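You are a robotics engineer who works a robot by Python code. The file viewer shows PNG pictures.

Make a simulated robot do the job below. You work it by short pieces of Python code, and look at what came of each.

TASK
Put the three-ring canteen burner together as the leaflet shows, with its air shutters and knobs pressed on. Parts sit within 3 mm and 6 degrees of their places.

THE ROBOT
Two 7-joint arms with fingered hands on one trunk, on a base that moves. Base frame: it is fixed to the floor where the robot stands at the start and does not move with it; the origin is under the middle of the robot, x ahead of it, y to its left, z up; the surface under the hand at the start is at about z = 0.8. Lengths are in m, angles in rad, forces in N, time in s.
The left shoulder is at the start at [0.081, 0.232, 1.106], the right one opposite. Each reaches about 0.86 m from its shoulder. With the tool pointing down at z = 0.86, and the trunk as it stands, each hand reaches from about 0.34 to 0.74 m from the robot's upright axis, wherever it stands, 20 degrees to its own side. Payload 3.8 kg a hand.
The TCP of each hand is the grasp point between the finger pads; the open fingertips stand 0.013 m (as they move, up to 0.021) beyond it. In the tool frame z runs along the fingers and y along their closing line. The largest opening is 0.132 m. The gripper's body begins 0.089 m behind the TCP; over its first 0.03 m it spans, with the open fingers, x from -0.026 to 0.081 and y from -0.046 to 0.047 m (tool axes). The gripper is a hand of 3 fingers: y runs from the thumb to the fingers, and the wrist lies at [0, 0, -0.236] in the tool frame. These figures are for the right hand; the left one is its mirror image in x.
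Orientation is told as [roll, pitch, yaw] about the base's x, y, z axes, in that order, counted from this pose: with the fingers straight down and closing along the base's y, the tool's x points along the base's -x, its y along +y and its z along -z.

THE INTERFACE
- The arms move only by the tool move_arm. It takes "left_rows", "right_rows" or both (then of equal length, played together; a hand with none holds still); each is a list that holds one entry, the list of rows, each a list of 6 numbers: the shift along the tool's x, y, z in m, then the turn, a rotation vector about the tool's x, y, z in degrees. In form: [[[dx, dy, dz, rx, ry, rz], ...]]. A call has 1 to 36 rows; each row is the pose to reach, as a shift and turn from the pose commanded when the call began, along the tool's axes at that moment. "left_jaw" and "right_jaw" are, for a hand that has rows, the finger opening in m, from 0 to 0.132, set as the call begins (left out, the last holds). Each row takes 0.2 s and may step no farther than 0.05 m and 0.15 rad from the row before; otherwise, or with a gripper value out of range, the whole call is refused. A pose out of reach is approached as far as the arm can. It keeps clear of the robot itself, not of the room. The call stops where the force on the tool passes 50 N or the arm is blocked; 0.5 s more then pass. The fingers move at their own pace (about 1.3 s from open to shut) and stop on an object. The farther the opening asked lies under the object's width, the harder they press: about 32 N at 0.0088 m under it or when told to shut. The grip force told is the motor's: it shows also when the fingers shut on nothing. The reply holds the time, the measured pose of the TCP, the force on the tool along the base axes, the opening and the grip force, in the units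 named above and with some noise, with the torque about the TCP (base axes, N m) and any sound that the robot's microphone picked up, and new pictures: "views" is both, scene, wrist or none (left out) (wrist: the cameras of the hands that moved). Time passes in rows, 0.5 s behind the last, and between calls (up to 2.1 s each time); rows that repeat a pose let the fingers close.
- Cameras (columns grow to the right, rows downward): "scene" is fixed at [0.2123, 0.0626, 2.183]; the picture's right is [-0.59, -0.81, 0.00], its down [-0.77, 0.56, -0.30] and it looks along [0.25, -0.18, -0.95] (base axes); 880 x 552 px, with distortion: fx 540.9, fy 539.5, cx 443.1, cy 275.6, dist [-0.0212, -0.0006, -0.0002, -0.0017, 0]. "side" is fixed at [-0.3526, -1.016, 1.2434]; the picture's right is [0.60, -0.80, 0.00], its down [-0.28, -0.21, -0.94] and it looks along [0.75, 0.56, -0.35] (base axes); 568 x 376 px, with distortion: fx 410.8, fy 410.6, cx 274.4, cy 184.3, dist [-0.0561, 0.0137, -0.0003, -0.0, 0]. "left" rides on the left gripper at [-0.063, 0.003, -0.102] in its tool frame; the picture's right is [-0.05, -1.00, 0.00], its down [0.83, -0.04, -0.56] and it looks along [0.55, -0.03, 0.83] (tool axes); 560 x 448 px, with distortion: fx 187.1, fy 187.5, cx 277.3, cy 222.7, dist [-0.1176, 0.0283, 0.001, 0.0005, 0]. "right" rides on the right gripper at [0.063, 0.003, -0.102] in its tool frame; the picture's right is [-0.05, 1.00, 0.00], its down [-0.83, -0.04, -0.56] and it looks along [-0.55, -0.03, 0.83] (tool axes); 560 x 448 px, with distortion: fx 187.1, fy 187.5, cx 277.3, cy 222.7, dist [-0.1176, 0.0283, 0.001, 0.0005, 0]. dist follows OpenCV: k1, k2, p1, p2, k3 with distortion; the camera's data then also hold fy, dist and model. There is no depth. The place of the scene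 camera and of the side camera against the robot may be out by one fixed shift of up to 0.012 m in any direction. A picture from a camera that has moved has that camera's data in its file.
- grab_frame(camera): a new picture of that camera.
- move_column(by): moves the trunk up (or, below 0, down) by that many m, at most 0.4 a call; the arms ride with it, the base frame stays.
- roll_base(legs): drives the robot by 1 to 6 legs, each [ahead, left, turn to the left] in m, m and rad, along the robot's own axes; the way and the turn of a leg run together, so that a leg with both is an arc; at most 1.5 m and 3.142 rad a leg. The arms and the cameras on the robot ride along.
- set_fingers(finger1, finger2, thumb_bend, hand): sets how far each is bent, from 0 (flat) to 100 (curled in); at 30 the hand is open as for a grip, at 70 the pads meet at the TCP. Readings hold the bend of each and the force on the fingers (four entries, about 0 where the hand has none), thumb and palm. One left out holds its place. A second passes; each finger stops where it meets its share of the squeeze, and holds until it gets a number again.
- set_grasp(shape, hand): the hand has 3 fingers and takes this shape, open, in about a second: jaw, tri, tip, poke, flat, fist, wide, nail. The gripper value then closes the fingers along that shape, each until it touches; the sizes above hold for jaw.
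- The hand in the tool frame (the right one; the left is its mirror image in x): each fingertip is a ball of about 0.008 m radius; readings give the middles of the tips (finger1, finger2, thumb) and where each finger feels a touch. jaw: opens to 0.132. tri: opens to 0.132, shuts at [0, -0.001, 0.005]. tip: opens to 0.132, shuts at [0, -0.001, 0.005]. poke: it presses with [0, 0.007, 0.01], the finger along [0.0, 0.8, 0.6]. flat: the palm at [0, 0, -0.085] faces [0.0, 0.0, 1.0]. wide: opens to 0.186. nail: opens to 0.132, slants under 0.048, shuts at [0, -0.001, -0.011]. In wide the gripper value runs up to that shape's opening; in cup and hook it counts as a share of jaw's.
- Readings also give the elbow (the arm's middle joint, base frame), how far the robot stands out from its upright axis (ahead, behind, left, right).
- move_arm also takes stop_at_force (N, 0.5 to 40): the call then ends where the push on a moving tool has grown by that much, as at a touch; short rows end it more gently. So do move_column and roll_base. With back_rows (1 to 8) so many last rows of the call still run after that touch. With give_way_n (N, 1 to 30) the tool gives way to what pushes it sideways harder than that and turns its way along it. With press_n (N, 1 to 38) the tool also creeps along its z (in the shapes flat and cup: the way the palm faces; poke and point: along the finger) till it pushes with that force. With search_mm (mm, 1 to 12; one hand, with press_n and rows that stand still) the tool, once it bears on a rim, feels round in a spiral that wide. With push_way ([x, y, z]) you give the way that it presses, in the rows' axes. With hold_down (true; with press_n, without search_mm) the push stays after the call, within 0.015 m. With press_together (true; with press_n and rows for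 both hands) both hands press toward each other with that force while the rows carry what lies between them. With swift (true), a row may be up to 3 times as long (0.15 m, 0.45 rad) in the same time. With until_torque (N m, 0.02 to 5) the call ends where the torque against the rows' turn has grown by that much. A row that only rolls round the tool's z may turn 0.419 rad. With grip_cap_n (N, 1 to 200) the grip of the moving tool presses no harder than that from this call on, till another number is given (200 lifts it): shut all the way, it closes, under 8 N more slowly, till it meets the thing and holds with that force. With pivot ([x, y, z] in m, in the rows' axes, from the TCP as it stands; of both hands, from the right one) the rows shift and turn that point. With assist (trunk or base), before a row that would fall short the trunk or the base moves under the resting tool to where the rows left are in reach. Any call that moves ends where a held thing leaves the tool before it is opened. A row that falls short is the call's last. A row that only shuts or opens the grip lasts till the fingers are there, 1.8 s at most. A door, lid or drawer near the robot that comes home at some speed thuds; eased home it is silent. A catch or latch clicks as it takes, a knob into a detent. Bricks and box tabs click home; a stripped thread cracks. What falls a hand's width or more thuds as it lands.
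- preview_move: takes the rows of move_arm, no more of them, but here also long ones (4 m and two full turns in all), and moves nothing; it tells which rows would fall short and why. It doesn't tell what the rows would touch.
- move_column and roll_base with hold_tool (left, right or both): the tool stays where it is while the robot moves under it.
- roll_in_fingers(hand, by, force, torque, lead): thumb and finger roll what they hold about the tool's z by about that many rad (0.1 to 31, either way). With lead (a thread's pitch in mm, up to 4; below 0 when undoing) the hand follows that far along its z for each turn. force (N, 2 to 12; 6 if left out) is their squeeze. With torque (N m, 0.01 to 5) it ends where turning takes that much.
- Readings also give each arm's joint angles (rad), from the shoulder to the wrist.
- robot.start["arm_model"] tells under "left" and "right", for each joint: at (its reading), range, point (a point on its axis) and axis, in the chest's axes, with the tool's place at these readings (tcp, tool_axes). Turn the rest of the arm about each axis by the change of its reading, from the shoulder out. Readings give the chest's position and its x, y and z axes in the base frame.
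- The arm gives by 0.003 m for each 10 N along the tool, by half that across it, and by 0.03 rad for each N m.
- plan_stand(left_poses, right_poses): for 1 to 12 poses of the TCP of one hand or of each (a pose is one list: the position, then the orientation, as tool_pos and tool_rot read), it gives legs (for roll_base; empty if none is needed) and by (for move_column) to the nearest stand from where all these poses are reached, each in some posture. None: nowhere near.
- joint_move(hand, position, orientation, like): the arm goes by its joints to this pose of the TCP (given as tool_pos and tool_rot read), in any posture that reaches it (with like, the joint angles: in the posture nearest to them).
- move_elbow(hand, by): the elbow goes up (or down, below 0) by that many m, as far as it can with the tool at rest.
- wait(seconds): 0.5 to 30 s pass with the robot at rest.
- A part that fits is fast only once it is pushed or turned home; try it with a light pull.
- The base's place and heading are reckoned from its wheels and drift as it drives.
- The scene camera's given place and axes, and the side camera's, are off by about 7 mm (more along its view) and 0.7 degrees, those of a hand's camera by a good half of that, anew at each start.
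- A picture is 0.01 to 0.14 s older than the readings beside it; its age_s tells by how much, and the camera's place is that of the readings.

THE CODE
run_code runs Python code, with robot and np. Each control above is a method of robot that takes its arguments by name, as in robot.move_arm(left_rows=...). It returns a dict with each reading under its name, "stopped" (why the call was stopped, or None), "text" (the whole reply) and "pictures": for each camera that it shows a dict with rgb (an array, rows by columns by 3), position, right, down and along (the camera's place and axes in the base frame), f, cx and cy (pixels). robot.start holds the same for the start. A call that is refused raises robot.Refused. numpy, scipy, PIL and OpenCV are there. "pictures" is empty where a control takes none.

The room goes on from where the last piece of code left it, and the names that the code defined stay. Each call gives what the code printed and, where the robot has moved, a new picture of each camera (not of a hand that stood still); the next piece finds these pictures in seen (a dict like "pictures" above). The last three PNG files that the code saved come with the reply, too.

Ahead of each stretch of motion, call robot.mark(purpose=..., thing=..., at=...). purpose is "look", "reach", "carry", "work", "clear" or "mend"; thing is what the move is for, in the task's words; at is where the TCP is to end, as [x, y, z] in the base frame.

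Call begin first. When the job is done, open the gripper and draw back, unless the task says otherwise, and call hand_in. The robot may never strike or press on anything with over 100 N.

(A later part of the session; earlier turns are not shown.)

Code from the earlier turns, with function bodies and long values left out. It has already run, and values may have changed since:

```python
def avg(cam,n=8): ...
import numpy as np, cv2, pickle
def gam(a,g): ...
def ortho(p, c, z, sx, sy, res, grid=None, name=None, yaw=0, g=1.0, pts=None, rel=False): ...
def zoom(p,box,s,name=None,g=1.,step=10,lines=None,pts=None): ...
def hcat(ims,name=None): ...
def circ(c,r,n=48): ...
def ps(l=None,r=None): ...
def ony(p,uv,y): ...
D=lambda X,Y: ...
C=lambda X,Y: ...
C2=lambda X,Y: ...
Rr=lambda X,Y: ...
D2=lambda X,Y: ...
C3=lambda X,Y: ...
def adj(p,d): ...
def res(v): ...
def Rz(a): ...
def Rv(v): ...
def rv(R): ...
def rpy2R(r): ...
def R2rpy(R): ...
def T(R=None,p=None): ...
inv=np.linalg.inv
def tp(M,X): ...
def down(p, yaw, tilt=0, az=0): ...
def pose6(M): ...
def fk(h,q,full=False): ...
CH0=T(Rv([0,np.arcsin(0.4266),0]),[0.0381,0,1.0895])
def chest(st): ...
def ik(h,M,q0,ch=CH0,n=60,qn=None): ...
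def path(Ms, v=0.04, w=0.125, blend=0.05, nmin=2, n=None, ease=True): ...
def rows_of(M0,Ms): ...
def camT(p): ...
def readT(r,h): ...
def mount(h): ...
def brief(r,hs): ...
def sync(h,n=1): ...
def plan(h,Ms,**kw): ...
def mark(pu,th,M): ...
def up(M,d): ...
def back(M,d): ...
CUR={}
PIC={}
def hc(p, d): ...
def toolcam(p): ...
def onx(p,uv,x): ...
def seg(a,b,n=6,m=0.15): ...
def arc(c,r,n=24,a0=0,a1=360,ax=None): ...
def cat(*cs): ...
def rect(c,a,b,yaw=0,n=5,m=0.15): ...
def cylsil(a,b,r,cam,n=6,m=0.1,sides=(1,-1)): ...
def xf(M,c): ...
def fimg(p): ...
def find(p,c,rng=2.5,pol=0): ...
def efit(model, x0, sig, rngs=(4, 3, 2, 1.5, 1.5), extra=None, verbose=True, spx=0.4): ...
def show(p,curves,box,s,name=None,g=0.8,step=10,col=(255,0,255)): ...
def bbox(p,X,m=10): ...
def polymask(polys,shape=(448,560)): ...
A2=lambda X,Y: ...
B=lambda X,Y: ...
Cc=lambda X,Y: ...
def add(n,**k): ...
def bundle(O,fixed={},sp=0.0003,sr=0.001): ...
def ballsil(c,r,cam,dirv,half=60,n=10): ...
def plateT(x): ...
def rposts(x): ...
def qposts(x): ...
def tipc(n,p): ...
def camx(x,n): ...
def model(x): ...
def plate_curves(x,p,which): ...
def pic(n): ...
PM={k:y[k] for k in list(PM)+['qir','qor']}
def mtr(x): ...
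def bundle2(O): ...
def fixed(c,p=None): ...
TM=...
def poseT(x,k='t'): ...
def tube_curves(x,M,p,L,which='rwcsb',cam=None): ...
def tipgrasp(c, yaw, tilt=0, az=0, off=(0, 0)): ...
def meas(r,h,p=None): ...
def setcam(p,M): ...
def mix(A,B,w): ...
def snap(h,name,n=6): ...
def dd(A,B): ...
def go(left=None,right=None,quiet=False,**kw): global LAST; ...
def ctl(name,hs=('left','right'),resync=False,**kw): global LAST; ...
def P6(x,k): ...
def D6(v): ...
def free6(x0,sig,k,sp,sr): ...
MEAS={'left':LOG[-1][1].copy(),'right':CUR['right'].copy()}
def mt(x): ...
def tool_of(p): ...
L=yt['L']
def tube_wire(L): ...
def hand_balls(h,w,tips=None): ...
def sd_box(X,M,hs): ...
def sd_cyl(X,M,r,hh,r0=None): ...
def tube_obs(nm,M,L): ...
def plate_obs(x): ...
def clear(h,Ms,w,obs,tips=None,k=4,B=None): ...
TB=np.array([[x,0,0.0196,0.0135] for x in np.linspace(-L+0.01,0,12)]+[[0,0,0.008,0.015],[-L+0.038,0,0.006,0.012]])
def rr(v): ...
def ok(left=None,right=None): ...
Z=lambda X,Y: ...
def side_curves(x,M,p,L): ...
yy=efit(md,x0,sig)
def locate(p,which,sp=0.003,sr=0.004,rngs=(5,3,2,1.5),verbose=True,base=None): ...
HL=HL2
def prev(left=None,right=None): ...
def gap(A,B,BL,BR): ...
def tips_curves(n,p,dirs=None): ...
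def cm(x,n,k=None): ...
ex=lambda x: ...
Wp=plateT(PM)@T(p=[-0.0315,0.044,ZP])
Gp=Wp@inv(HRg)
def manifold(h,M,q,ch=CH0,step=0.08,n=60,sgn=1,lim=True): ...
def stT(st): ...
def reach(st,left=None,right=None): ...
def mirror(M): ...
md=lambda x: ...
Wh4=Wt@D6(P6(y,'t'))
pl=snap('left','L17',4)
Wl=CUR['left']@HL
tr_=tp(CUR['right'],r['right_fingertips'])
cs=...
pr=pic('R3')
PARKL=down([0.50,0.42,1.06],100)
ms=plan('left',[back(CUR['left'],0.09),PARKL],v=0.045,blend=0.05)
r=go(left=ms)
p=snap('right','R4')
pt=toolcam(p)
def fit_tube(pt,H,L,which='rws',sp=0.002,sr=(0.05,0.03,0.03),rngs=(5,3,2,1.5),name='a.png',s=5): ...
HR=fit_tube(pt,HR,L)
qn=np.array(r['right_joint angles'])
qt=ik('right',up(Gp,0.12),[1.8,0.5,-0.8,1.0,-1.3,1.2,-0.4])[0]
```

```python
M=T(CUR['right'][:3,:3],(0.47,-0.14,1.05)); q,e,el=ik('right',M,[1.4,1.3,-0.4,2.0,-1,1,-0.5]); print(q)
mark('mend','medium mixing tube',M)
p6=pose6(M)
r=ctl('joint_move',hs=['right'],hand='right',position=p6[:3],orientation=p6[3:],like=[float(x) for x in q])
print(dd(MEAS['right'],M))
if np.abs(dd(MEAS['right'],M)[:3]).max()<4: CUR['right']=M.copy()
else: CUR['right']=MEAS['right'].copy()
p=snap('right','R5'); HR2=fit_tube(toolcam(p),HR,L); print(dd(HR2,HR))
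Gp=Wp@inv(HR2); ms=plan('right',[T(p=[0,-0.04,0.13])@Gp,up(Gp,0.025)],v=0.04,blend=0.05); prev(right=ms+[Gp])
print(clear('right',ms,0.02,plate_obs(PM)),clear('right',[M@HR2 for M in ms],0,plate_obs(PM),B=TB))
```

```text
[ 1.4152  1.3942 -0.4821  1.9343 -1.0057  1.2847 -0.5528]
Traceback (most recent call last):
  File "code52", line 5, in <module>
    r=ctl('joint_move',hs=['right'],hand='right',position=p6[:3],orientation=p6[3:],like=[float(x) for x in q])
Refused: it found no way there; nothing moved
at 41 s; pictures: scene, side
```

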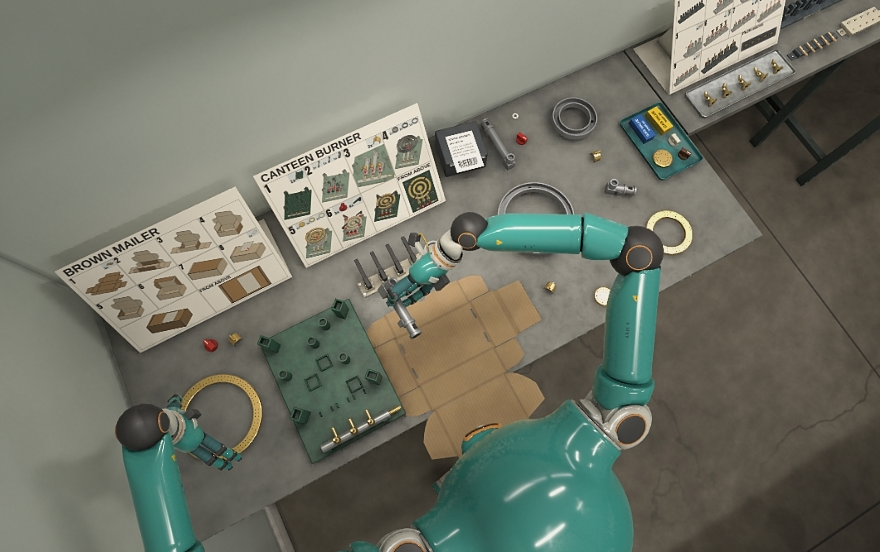

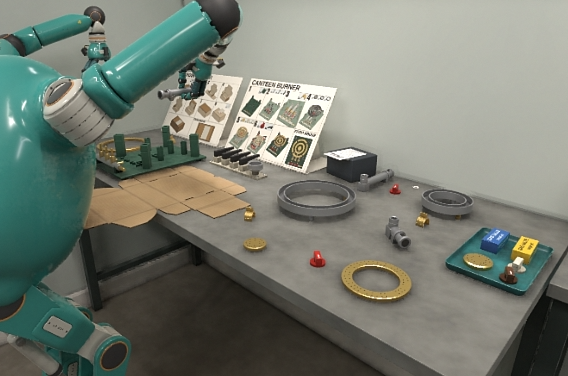

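```python
done=False
for pos,q0 in [((0.46,-0.21,1.04),[1.2,1.4,-0.2,1.9,-1,1.4,-0.6]),((0.45,-0.29,1.04),[0.95,1.5,0.0,1.8,-0.9,1.5,-0.85]),((0.45,-0.36,1.03),[0.8,1.5,0.0,1.6,-0.9,1.5,-0.85])]:
    M=T(CUR['right'][:3,:3],pos); q,e,el=ik('right',M,q0); p6=pose6(M); print(pos,q)
    mark('mend','medium mixing tube',M)
    try:
        r=ctl('joint_move',hs=['right'],hand='right',position=p6[:3],orientation=p6[3:],like=[float(x) for x in q]); done=True; break
    except robot.Refused as ex_: print(ex_)
if done:
    print(dd(MEAS['right'],M))
    CUR['right']=M.copy() if np.abs(dd(MEAS['right'],M)[:3]).max()<4 else MEAS['right'].copy()
    p=snap('right','R5'); HR2=fit_tube(toolcam(p),HR,L); print(dd(HR2,HR))
    Gp=Wp@inv(HR2); ms=plan('right',[T(p=[0,-0.04,0.13])@Gp,up(Gp,0.025)],v=0.04,blend=0.05); prev(right=ms+[Gp])
    print(clear('right',ms,0.02,plate_obs(PM)),clear('right',[M@HR2 for M in ms],0,plate_obs(PM),B=TB))
```

```text
(0.46, -0.21, 1.04) [ 1.1012  1.4342 -0.1555  1.8887 -0.967   1.4256 -0.6896]
t=45.4 stopped: None
  right pos [0.46, -0.2098, 1.0395] rot [-0.804, -0.001, 3.05] F [-0.2, 0.0, 0.0] M [0.0, -0.01, 0.0] w 0.0201 g 32.6
     q [1.091, 1.435, -0.169, 1.888, -0.97, 1.412, -0.696] elbow [0.2218, -0.5256, 1.0715] ff [13.8, 13.8, 0.0, 0.0, 26.8, 0.1]
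     meas right [ 0.4605 -0.2092  1.0395] minus cur [ -30.77 -174.71  -32.32    0.04    0.02   -0.34]
[ 0.47  0.85 -0.48  0.04  0.02 -0.34]
t0=0.0003(0.0003) t1=-0.0000(0.0004) t2=0.0005(0.0005) t3=0.0002(0.0086) t4=-0.0037(0.0039) t5=-0.0004(0.0032)
  n 82 median px 0.21 in 0.7px 0.83
[ 0.27 -0.06 -0.46  0.01  0.21 -0.03]
every row is in reach
[('q4', 10.5), ('plate', 29.0), ('r1', 40.1), ('q3', 53.5)] [('noz', 10.1), ('plate', 16.8), ('q4', 20.2), ('valve', 26.0)]
at 45 s; pictures: scene, right, side, a.png
```

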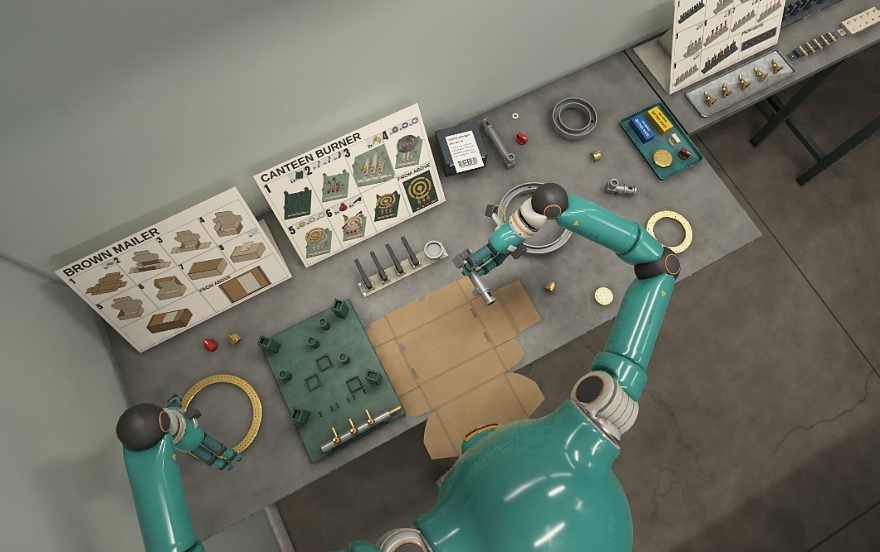

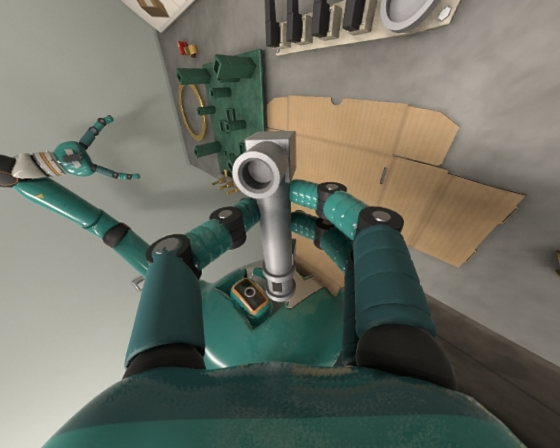

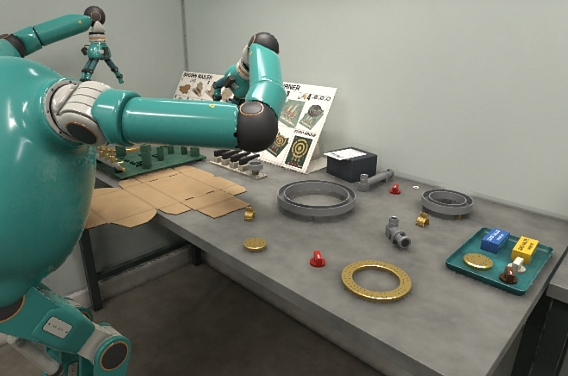

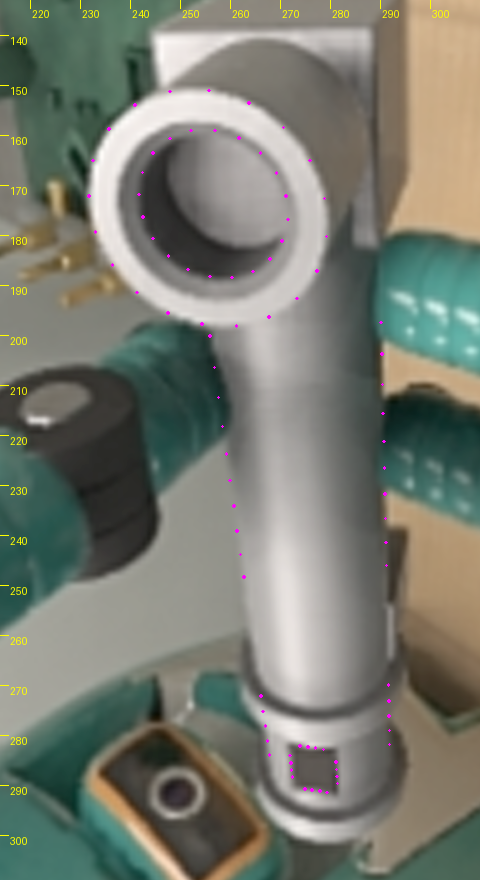

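```python
HR=HR2
mark('carry','medium mixing tube',Gp)
ok(right=ms+[Gp]); r=go(right=ms)
p=snap('right','R6'); zoom(p,(60,0,500,400),3.4,'a.png',g=0.75,step=20)
```

```text
every row is in reach
t=49.1 stopped: None
  right pos [0.4759, 0.2315, 0.8624] rot [-0.225, -0.015, 2.988] F [-0.4, 0.4, -1.3] M [-0.01, 0.0, -0.02] w 0.0196 g 32.1
     q [1.974, 0.089, -1.164, 1.051, -1.703, 1.426, -0.059] elbow [0.3779, -0.1069, 1.0714] ff [14.0, 14.0, 0.0, 0.0, 28.0, 0.0]
  > right joints allow a turn about the tool's z of: [3.142, -2.793]
     meas [0.4754 0.231  0.862 ] minus goal [ 0.51 -1.64 -0.64  0.16  0.11  0.11]
at 49 s; pictures: scene, right, side, a.png
```

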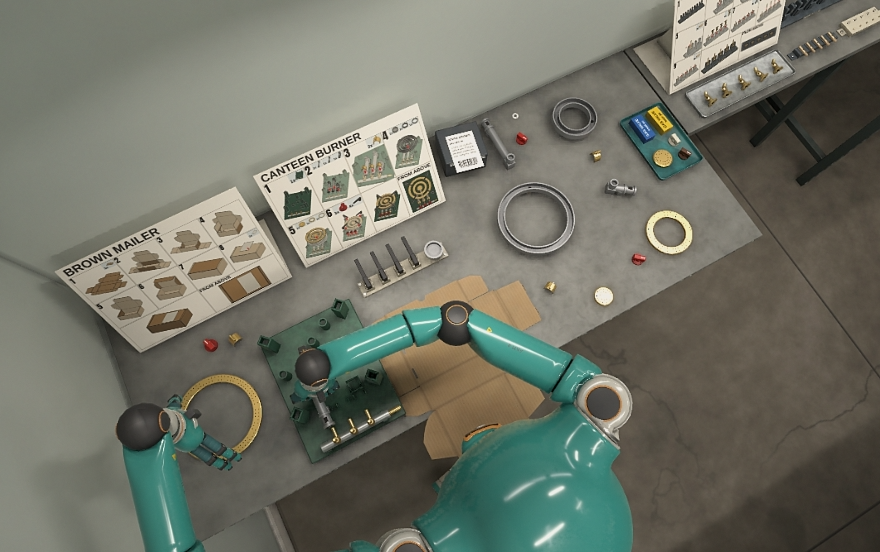

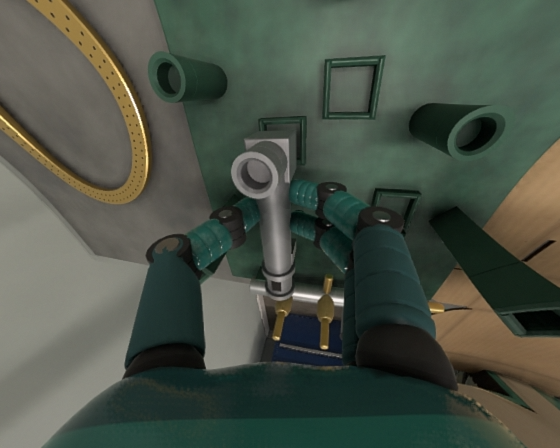

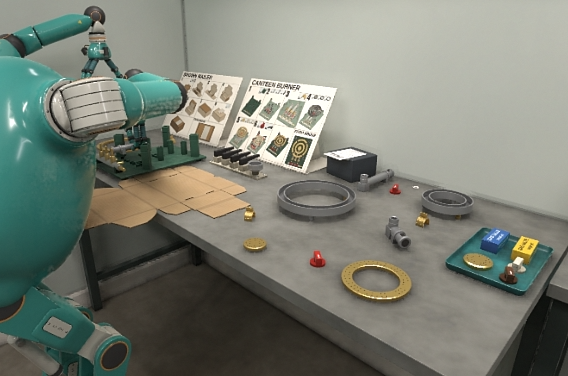

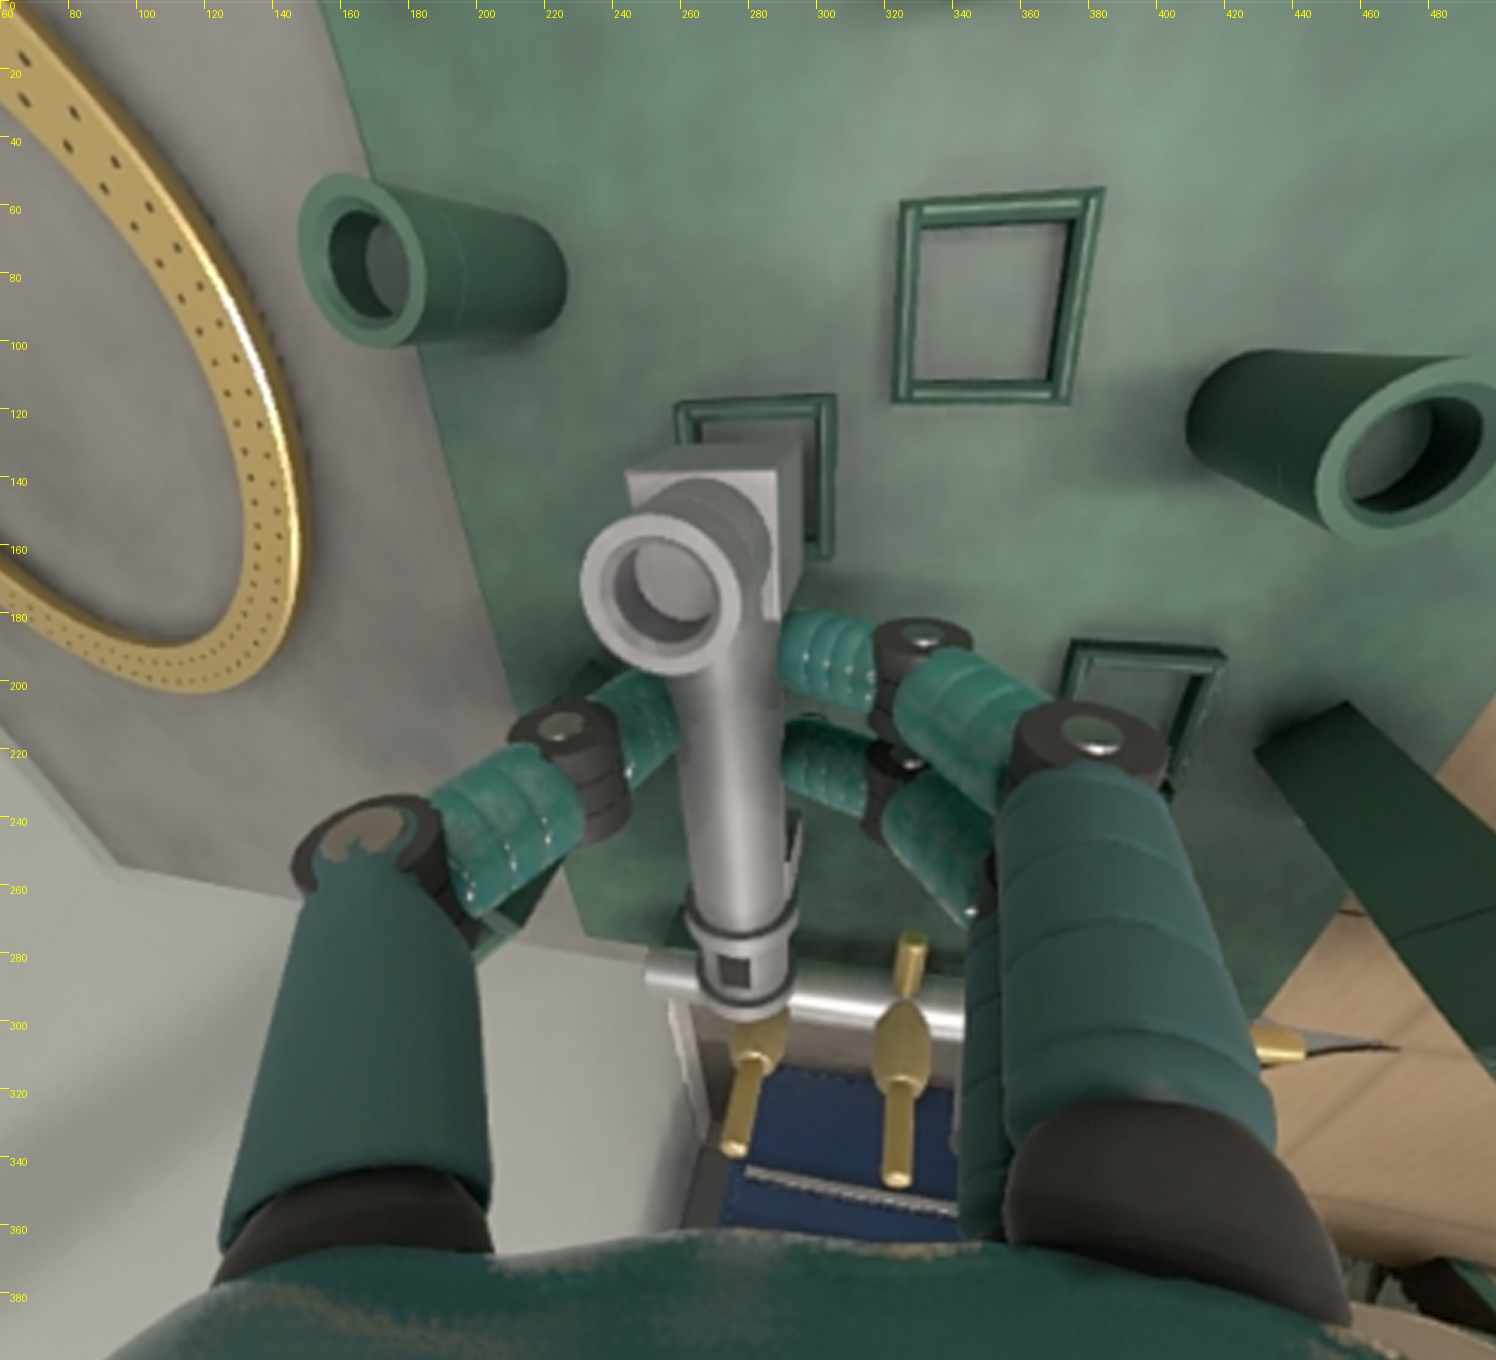

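```python
lib9=r'''
def tube_curves(x,M,p,L,which='rwcsb',cam=None):
    cam=tp(inv(M),p['position']); o=[]; ah=x['ah']; ax=([0,1.,0],[0,0,1.])
    if 'r' in which: o+=[('ro',arc([0,0,x['rh']],x['rr'],20),0)]
    if 'r' in which and 'n' not in which: o+=[('ri',arc([0,0,x['rh']-x['chr']],x['ri'],20),1)]
    if 'w' in which: o+=[('w',rect([-L+(x['w0']+x['w1'])/2,0,ah+x['tr']],(x['w1']-x['w0'])/2,x['ww'],0,4,0.25),1)]
    if 'c' in which:
        for d in (0,x['c1'],x['c2'],x['c3']): o+=[('c',arc([-L+d,0,ah],x['cr'],7,45,135,ax),0)]
    if 's' in which and L>0.08: o+=[('s',cylsil([-L+0.047,0,ah],[-0.02,0,ah],x['tr'],cam,10),0)]
    if 's' in which: o+=[('s2',cylsil([-L+0.007,0,ah],[-L+0.027,0,ah],x['tr'],cam,5),0)]
    b=x['bw']; h=x['bh']
    if 'b' in which:
        for s in (1,-1): o+=[('bt',seg([-b,s*b,h],[b*0.5,s*b,h],4),0)]
    if 'E' in which: o+=[('e',cat(seg([b,-b,0],[b,b,0]),seg([b,-b,h],[b,b,h])),0)]
    for k,s in (('M',-1),('P',1)):
        if k in which: o+=[('e',cat(seg([-b,s*b,0],[b,s*b,0]),seg([-b,s*b,h],[b,s*b,h]),seg([b,-s*b,0],[b,-s*b,h],4)),0)]
    return [(n,p,xf(M,c),pol) for n,c,pol in o]
'''
open('lib9.py','w').write(lib9); exec(lib9)
pt=toolcam(p)
HR3=fit_tube(pt,HR,L,'rwsEMn',name='b.png',s=6); print(dd(HR3,HR))
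PIC['R6']['mask']=polymask([[(285,176),(345,180),(405,205),(440,330),(460,448),(120,448),(145,240),(225,195)]]); p=pic('R6')
y=locate(p,['r1','r4','q3'])
show(p,[c[2] for c in plate_curves(y,p,['r1','r4','q3'])],(140,40,560,340),3.6,'c.png',g=0.7)
Mp=plateT(y); c=tp(Mp,[-0.03,0.0,0.003])
ortho(p,c,c[2],0.12,0.14,0.0001,0.005,'a.png',yaw=y['pa'],g=0.7)
```

```text
t0=-0.0001(0.0002) t1=-0.0000(0.0002) t2=-0.0004(0.0003) t3=-0.0194(0.0052) t4=-0.0043(0.0029) t5=-0.0036(0.0020)
  n 89 median px 0.23 in 0.7px 0.92
[-0.12  0.12  0.39 -1.11  0.29  0.16]
px=0.5338(0.0001) py=0.1801(0.0001) pz=0.8172(0.0001) pa=-0.1470(0.0006) prx=-0.0032(0.0016) pry=-0.0000(0.0016)
  n 94 median px 0.15 in 0.7px 0.81
at 49 s; pictures: b.png, c.png, a.png
```

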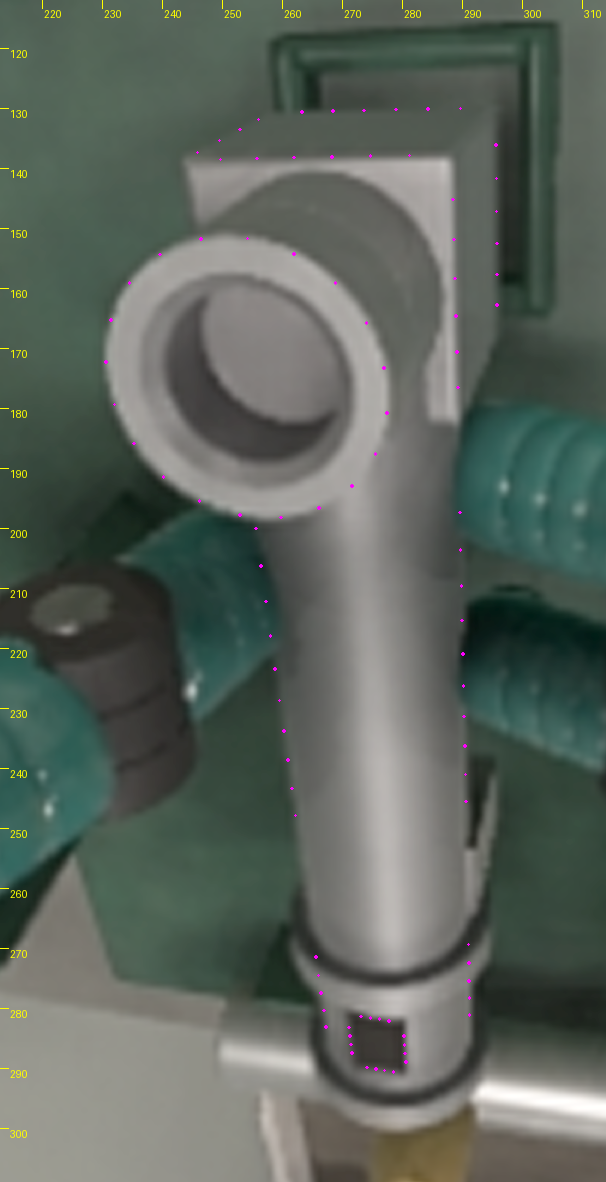

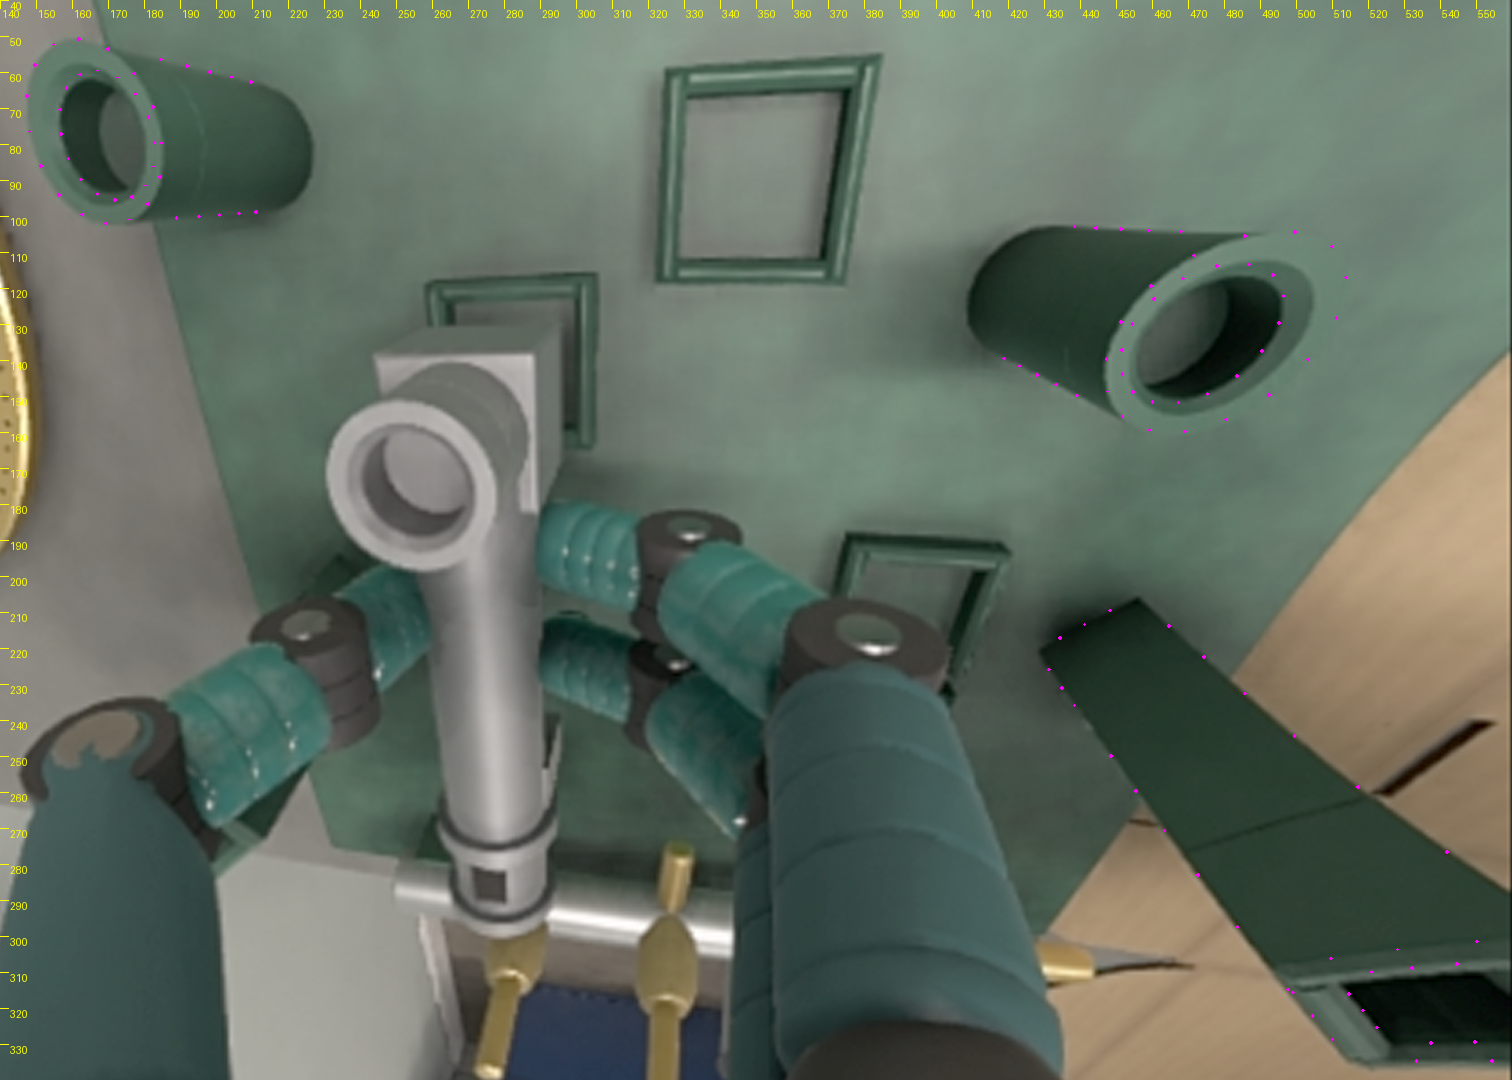

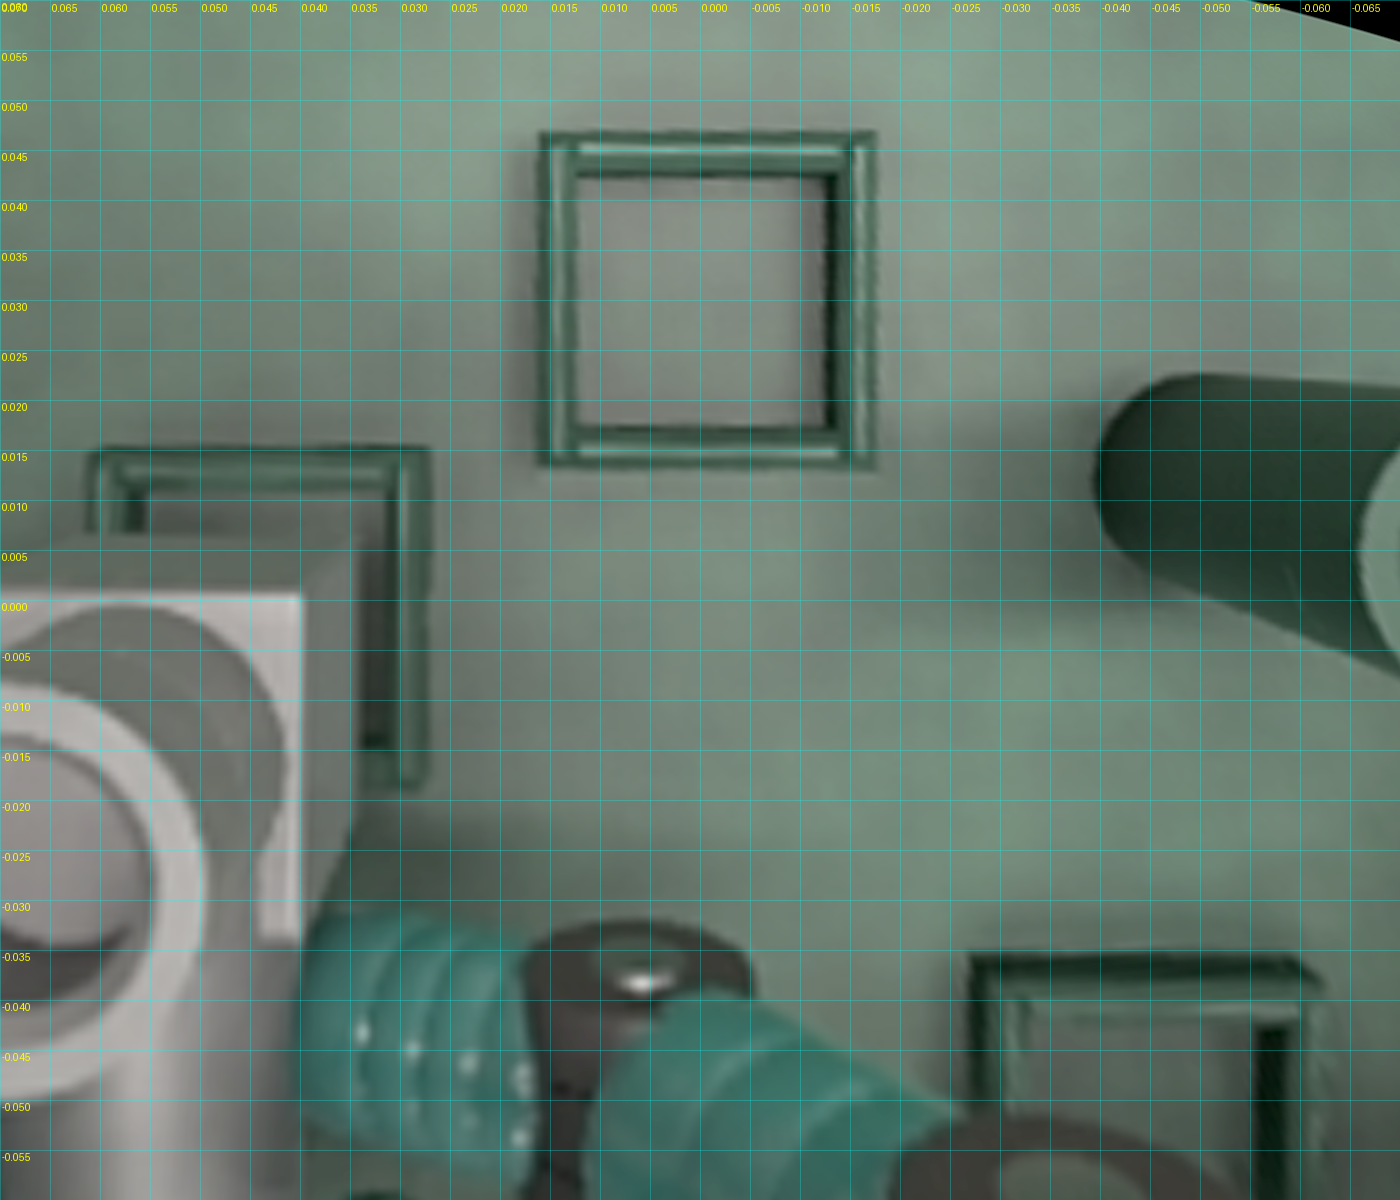

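```python
HR=HR3; PMr=dict(y)
Gp=Mp@T(p=[-0.0318,0.044,0])@inv(HR); print(dd(up(Gp,0.025),CUR['right']))
ms=plan('right',[up(Gp,0.012),up(Gp,-0.005)],v=0.005,blend=0.002,ease=False)
r=go(right=ms,stop_at_force=6)
print('tube in plate',dd(inv(Mp)@MEAS['right']@HR,T(p=[-0.0318,0.044,0])))
p=snap('right','R7'); zoom(p,(200,100,360,340),5,'a.png',g=0.75)
```

```text
[ 1.08 -0.54  2.37  0.95  0.08  0.39]
t=51.0 stopped: stopped in row 6 (right hand): the force on the tool changed by as much as was asked; the commanded pose now lies on the row's line, as far along as the tool got
  right pos [0.4764, 0.2314, 0.8403] rot [-0.238, -0.02, 2.997] F [-0.4, -0.9, 1.0] M [0.04, -0.02, 0.0] w 0.0196 g 32.0
     q [1.936, 0.086, -1.183, 1.047, -1.721, 1.382, -0.079] elbow [0.3798, -0.1078, 1.0608] ff [14.9, 14.2, 0.0, 0.0, 29.1, 0.0]
  > right joints allow a turn about the tool's z of: [3.142, -2.793]
  > stopped in row 6 (right hand): the force on the tool changed by as much as was asked; the commanded pose now lies on the row's line, as far along as the tool got
     meas [0.4762 0.2322 0.84  ] minus goal [0.22 0.08 5.01 0.   0.15 0.17] RESYNC
tube in plate [ 0.15  0.2  -0.08 -0.02  0.15  0.17]
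at 51 s; pictures: scene, right, side, a.png
```

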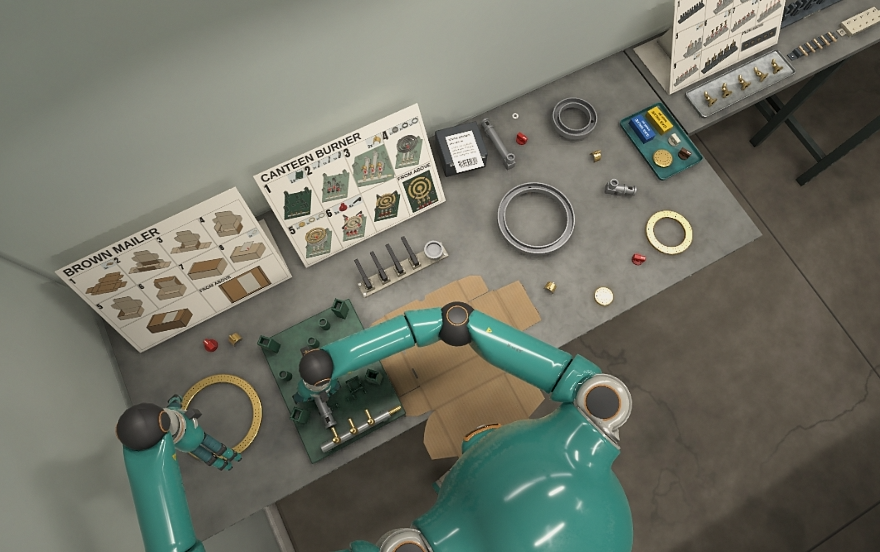

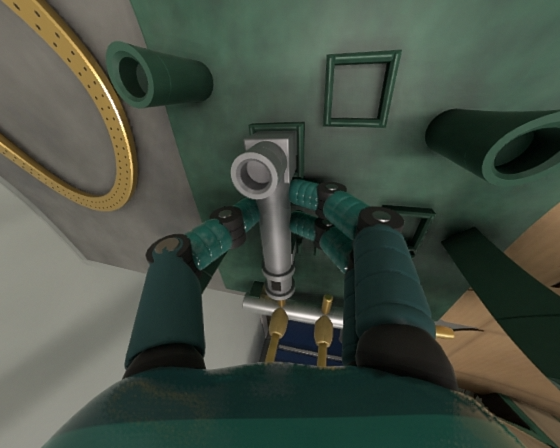

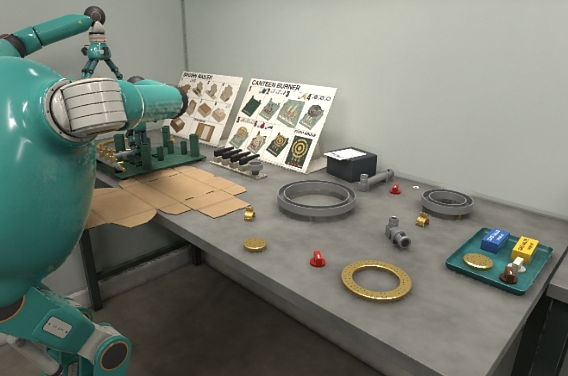

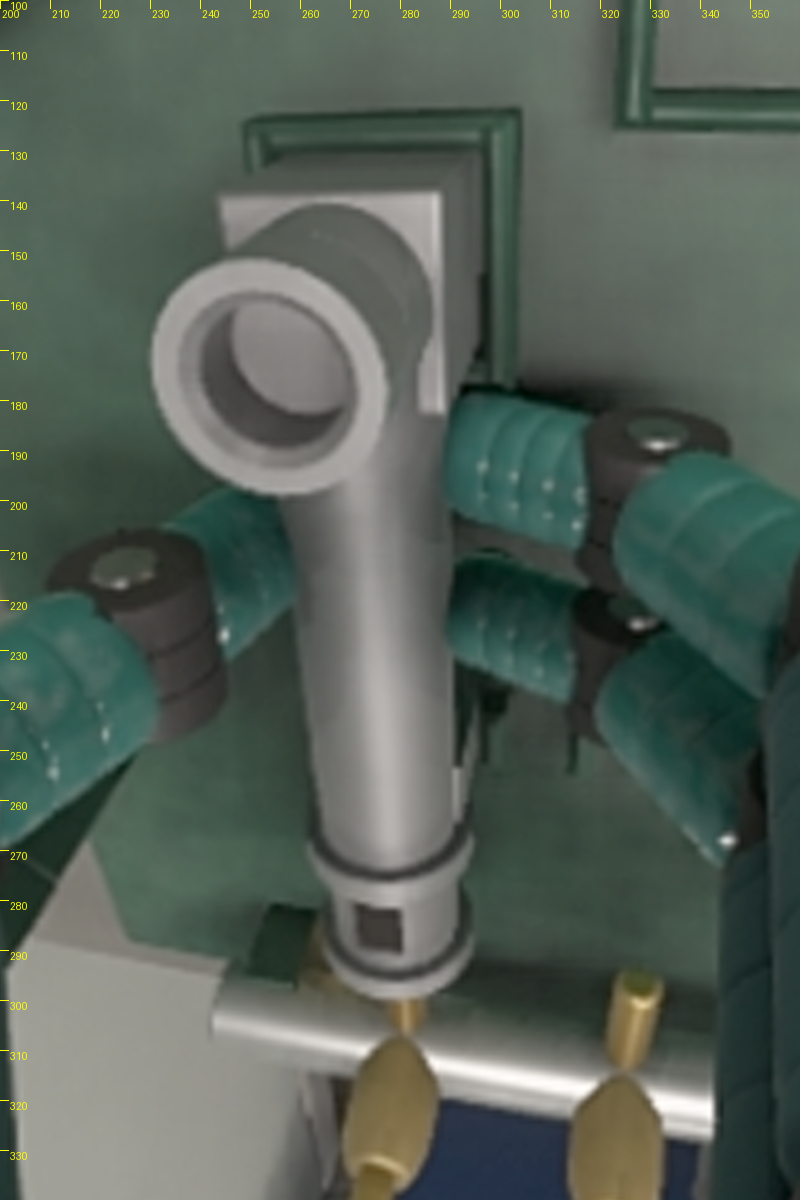

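```python
TR=down([0.46,-0.12,1.04],185)
mark('clear','medium mixing tube',TR)
r=go(right=[CUR['right']],right_jaw=0.030,quiet=True); print(r['right_width'],r['right_wrist_force'],r['right_fingertips'])
ms=plan('right',[back(CUR['right'],0.05),T(p=[0,-0.05,0.12])@CUR['right'],TR],v=0.04,blend=0.03); ok(right=ms); print(clear('right',ms,0.03,plate_obs(PM)))
r=go(right=ms)
p=snap('right','R8'); pl=snap('left','L18'); scn=fixed('scene',avg('scene',4)); sd=fixed('side',avg('side',4))
WM=plateT(PM)@T(p=[-0.0318,0.044,0])
hcat([show(scn,[c[2] for c in tube_curves(TM,WM,scn,L,'rw')],(285,355,365,450),8),show(pl,[c[2] for c in tube_curves(TM,WM,pl,L,'rw')],(170,190,270,280),8)],'a.png')
zoom(p,(0,0,560,448),2.6,'b.png',g=0.6,step=20)
zoom(pl,(0,0,280,448),3,'c.png',g=0.55,step=20)
```

```text
0.0311 [0.6, 0.5, -0.5] [[0.0119, 0.0229, 0.0043], [-0.0121, 0.022, 0.005], [0.0, -0.0233, 0.0041]]
every row is in reach
[('q4', 8.6), ('plate', 13.9), ('r1', 28.4), ('q3', 46.7)]
t=55.8 stopped: None
  right pos [0.4586, -0.119, 1.0401] rot [-0.004, 0.002, -3.06] F [-0.6, 0.1, -0.5] M [-0.01, -0.03, 0.03] w 0.0304 g 0.0
     q [2.142, 1.079, -1.164, 1.819, -1.22, 1.773, -0.374] elbow [0.349, -0.3847, 1.2054] ff [0.0, 0.1, 0.0, 0.1, 0.1, 0.0]
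  > right joints allow a turn about the tool's z of: [3.491, -2.618]
     meas [ 0.4583 -0.1181  1.0397] minus goal [-1.69  1.91 -0.28  0.21 -0.06 -0.33]
at 56 s; pictures: scene, right, side, a.png, b.png, c.png
```

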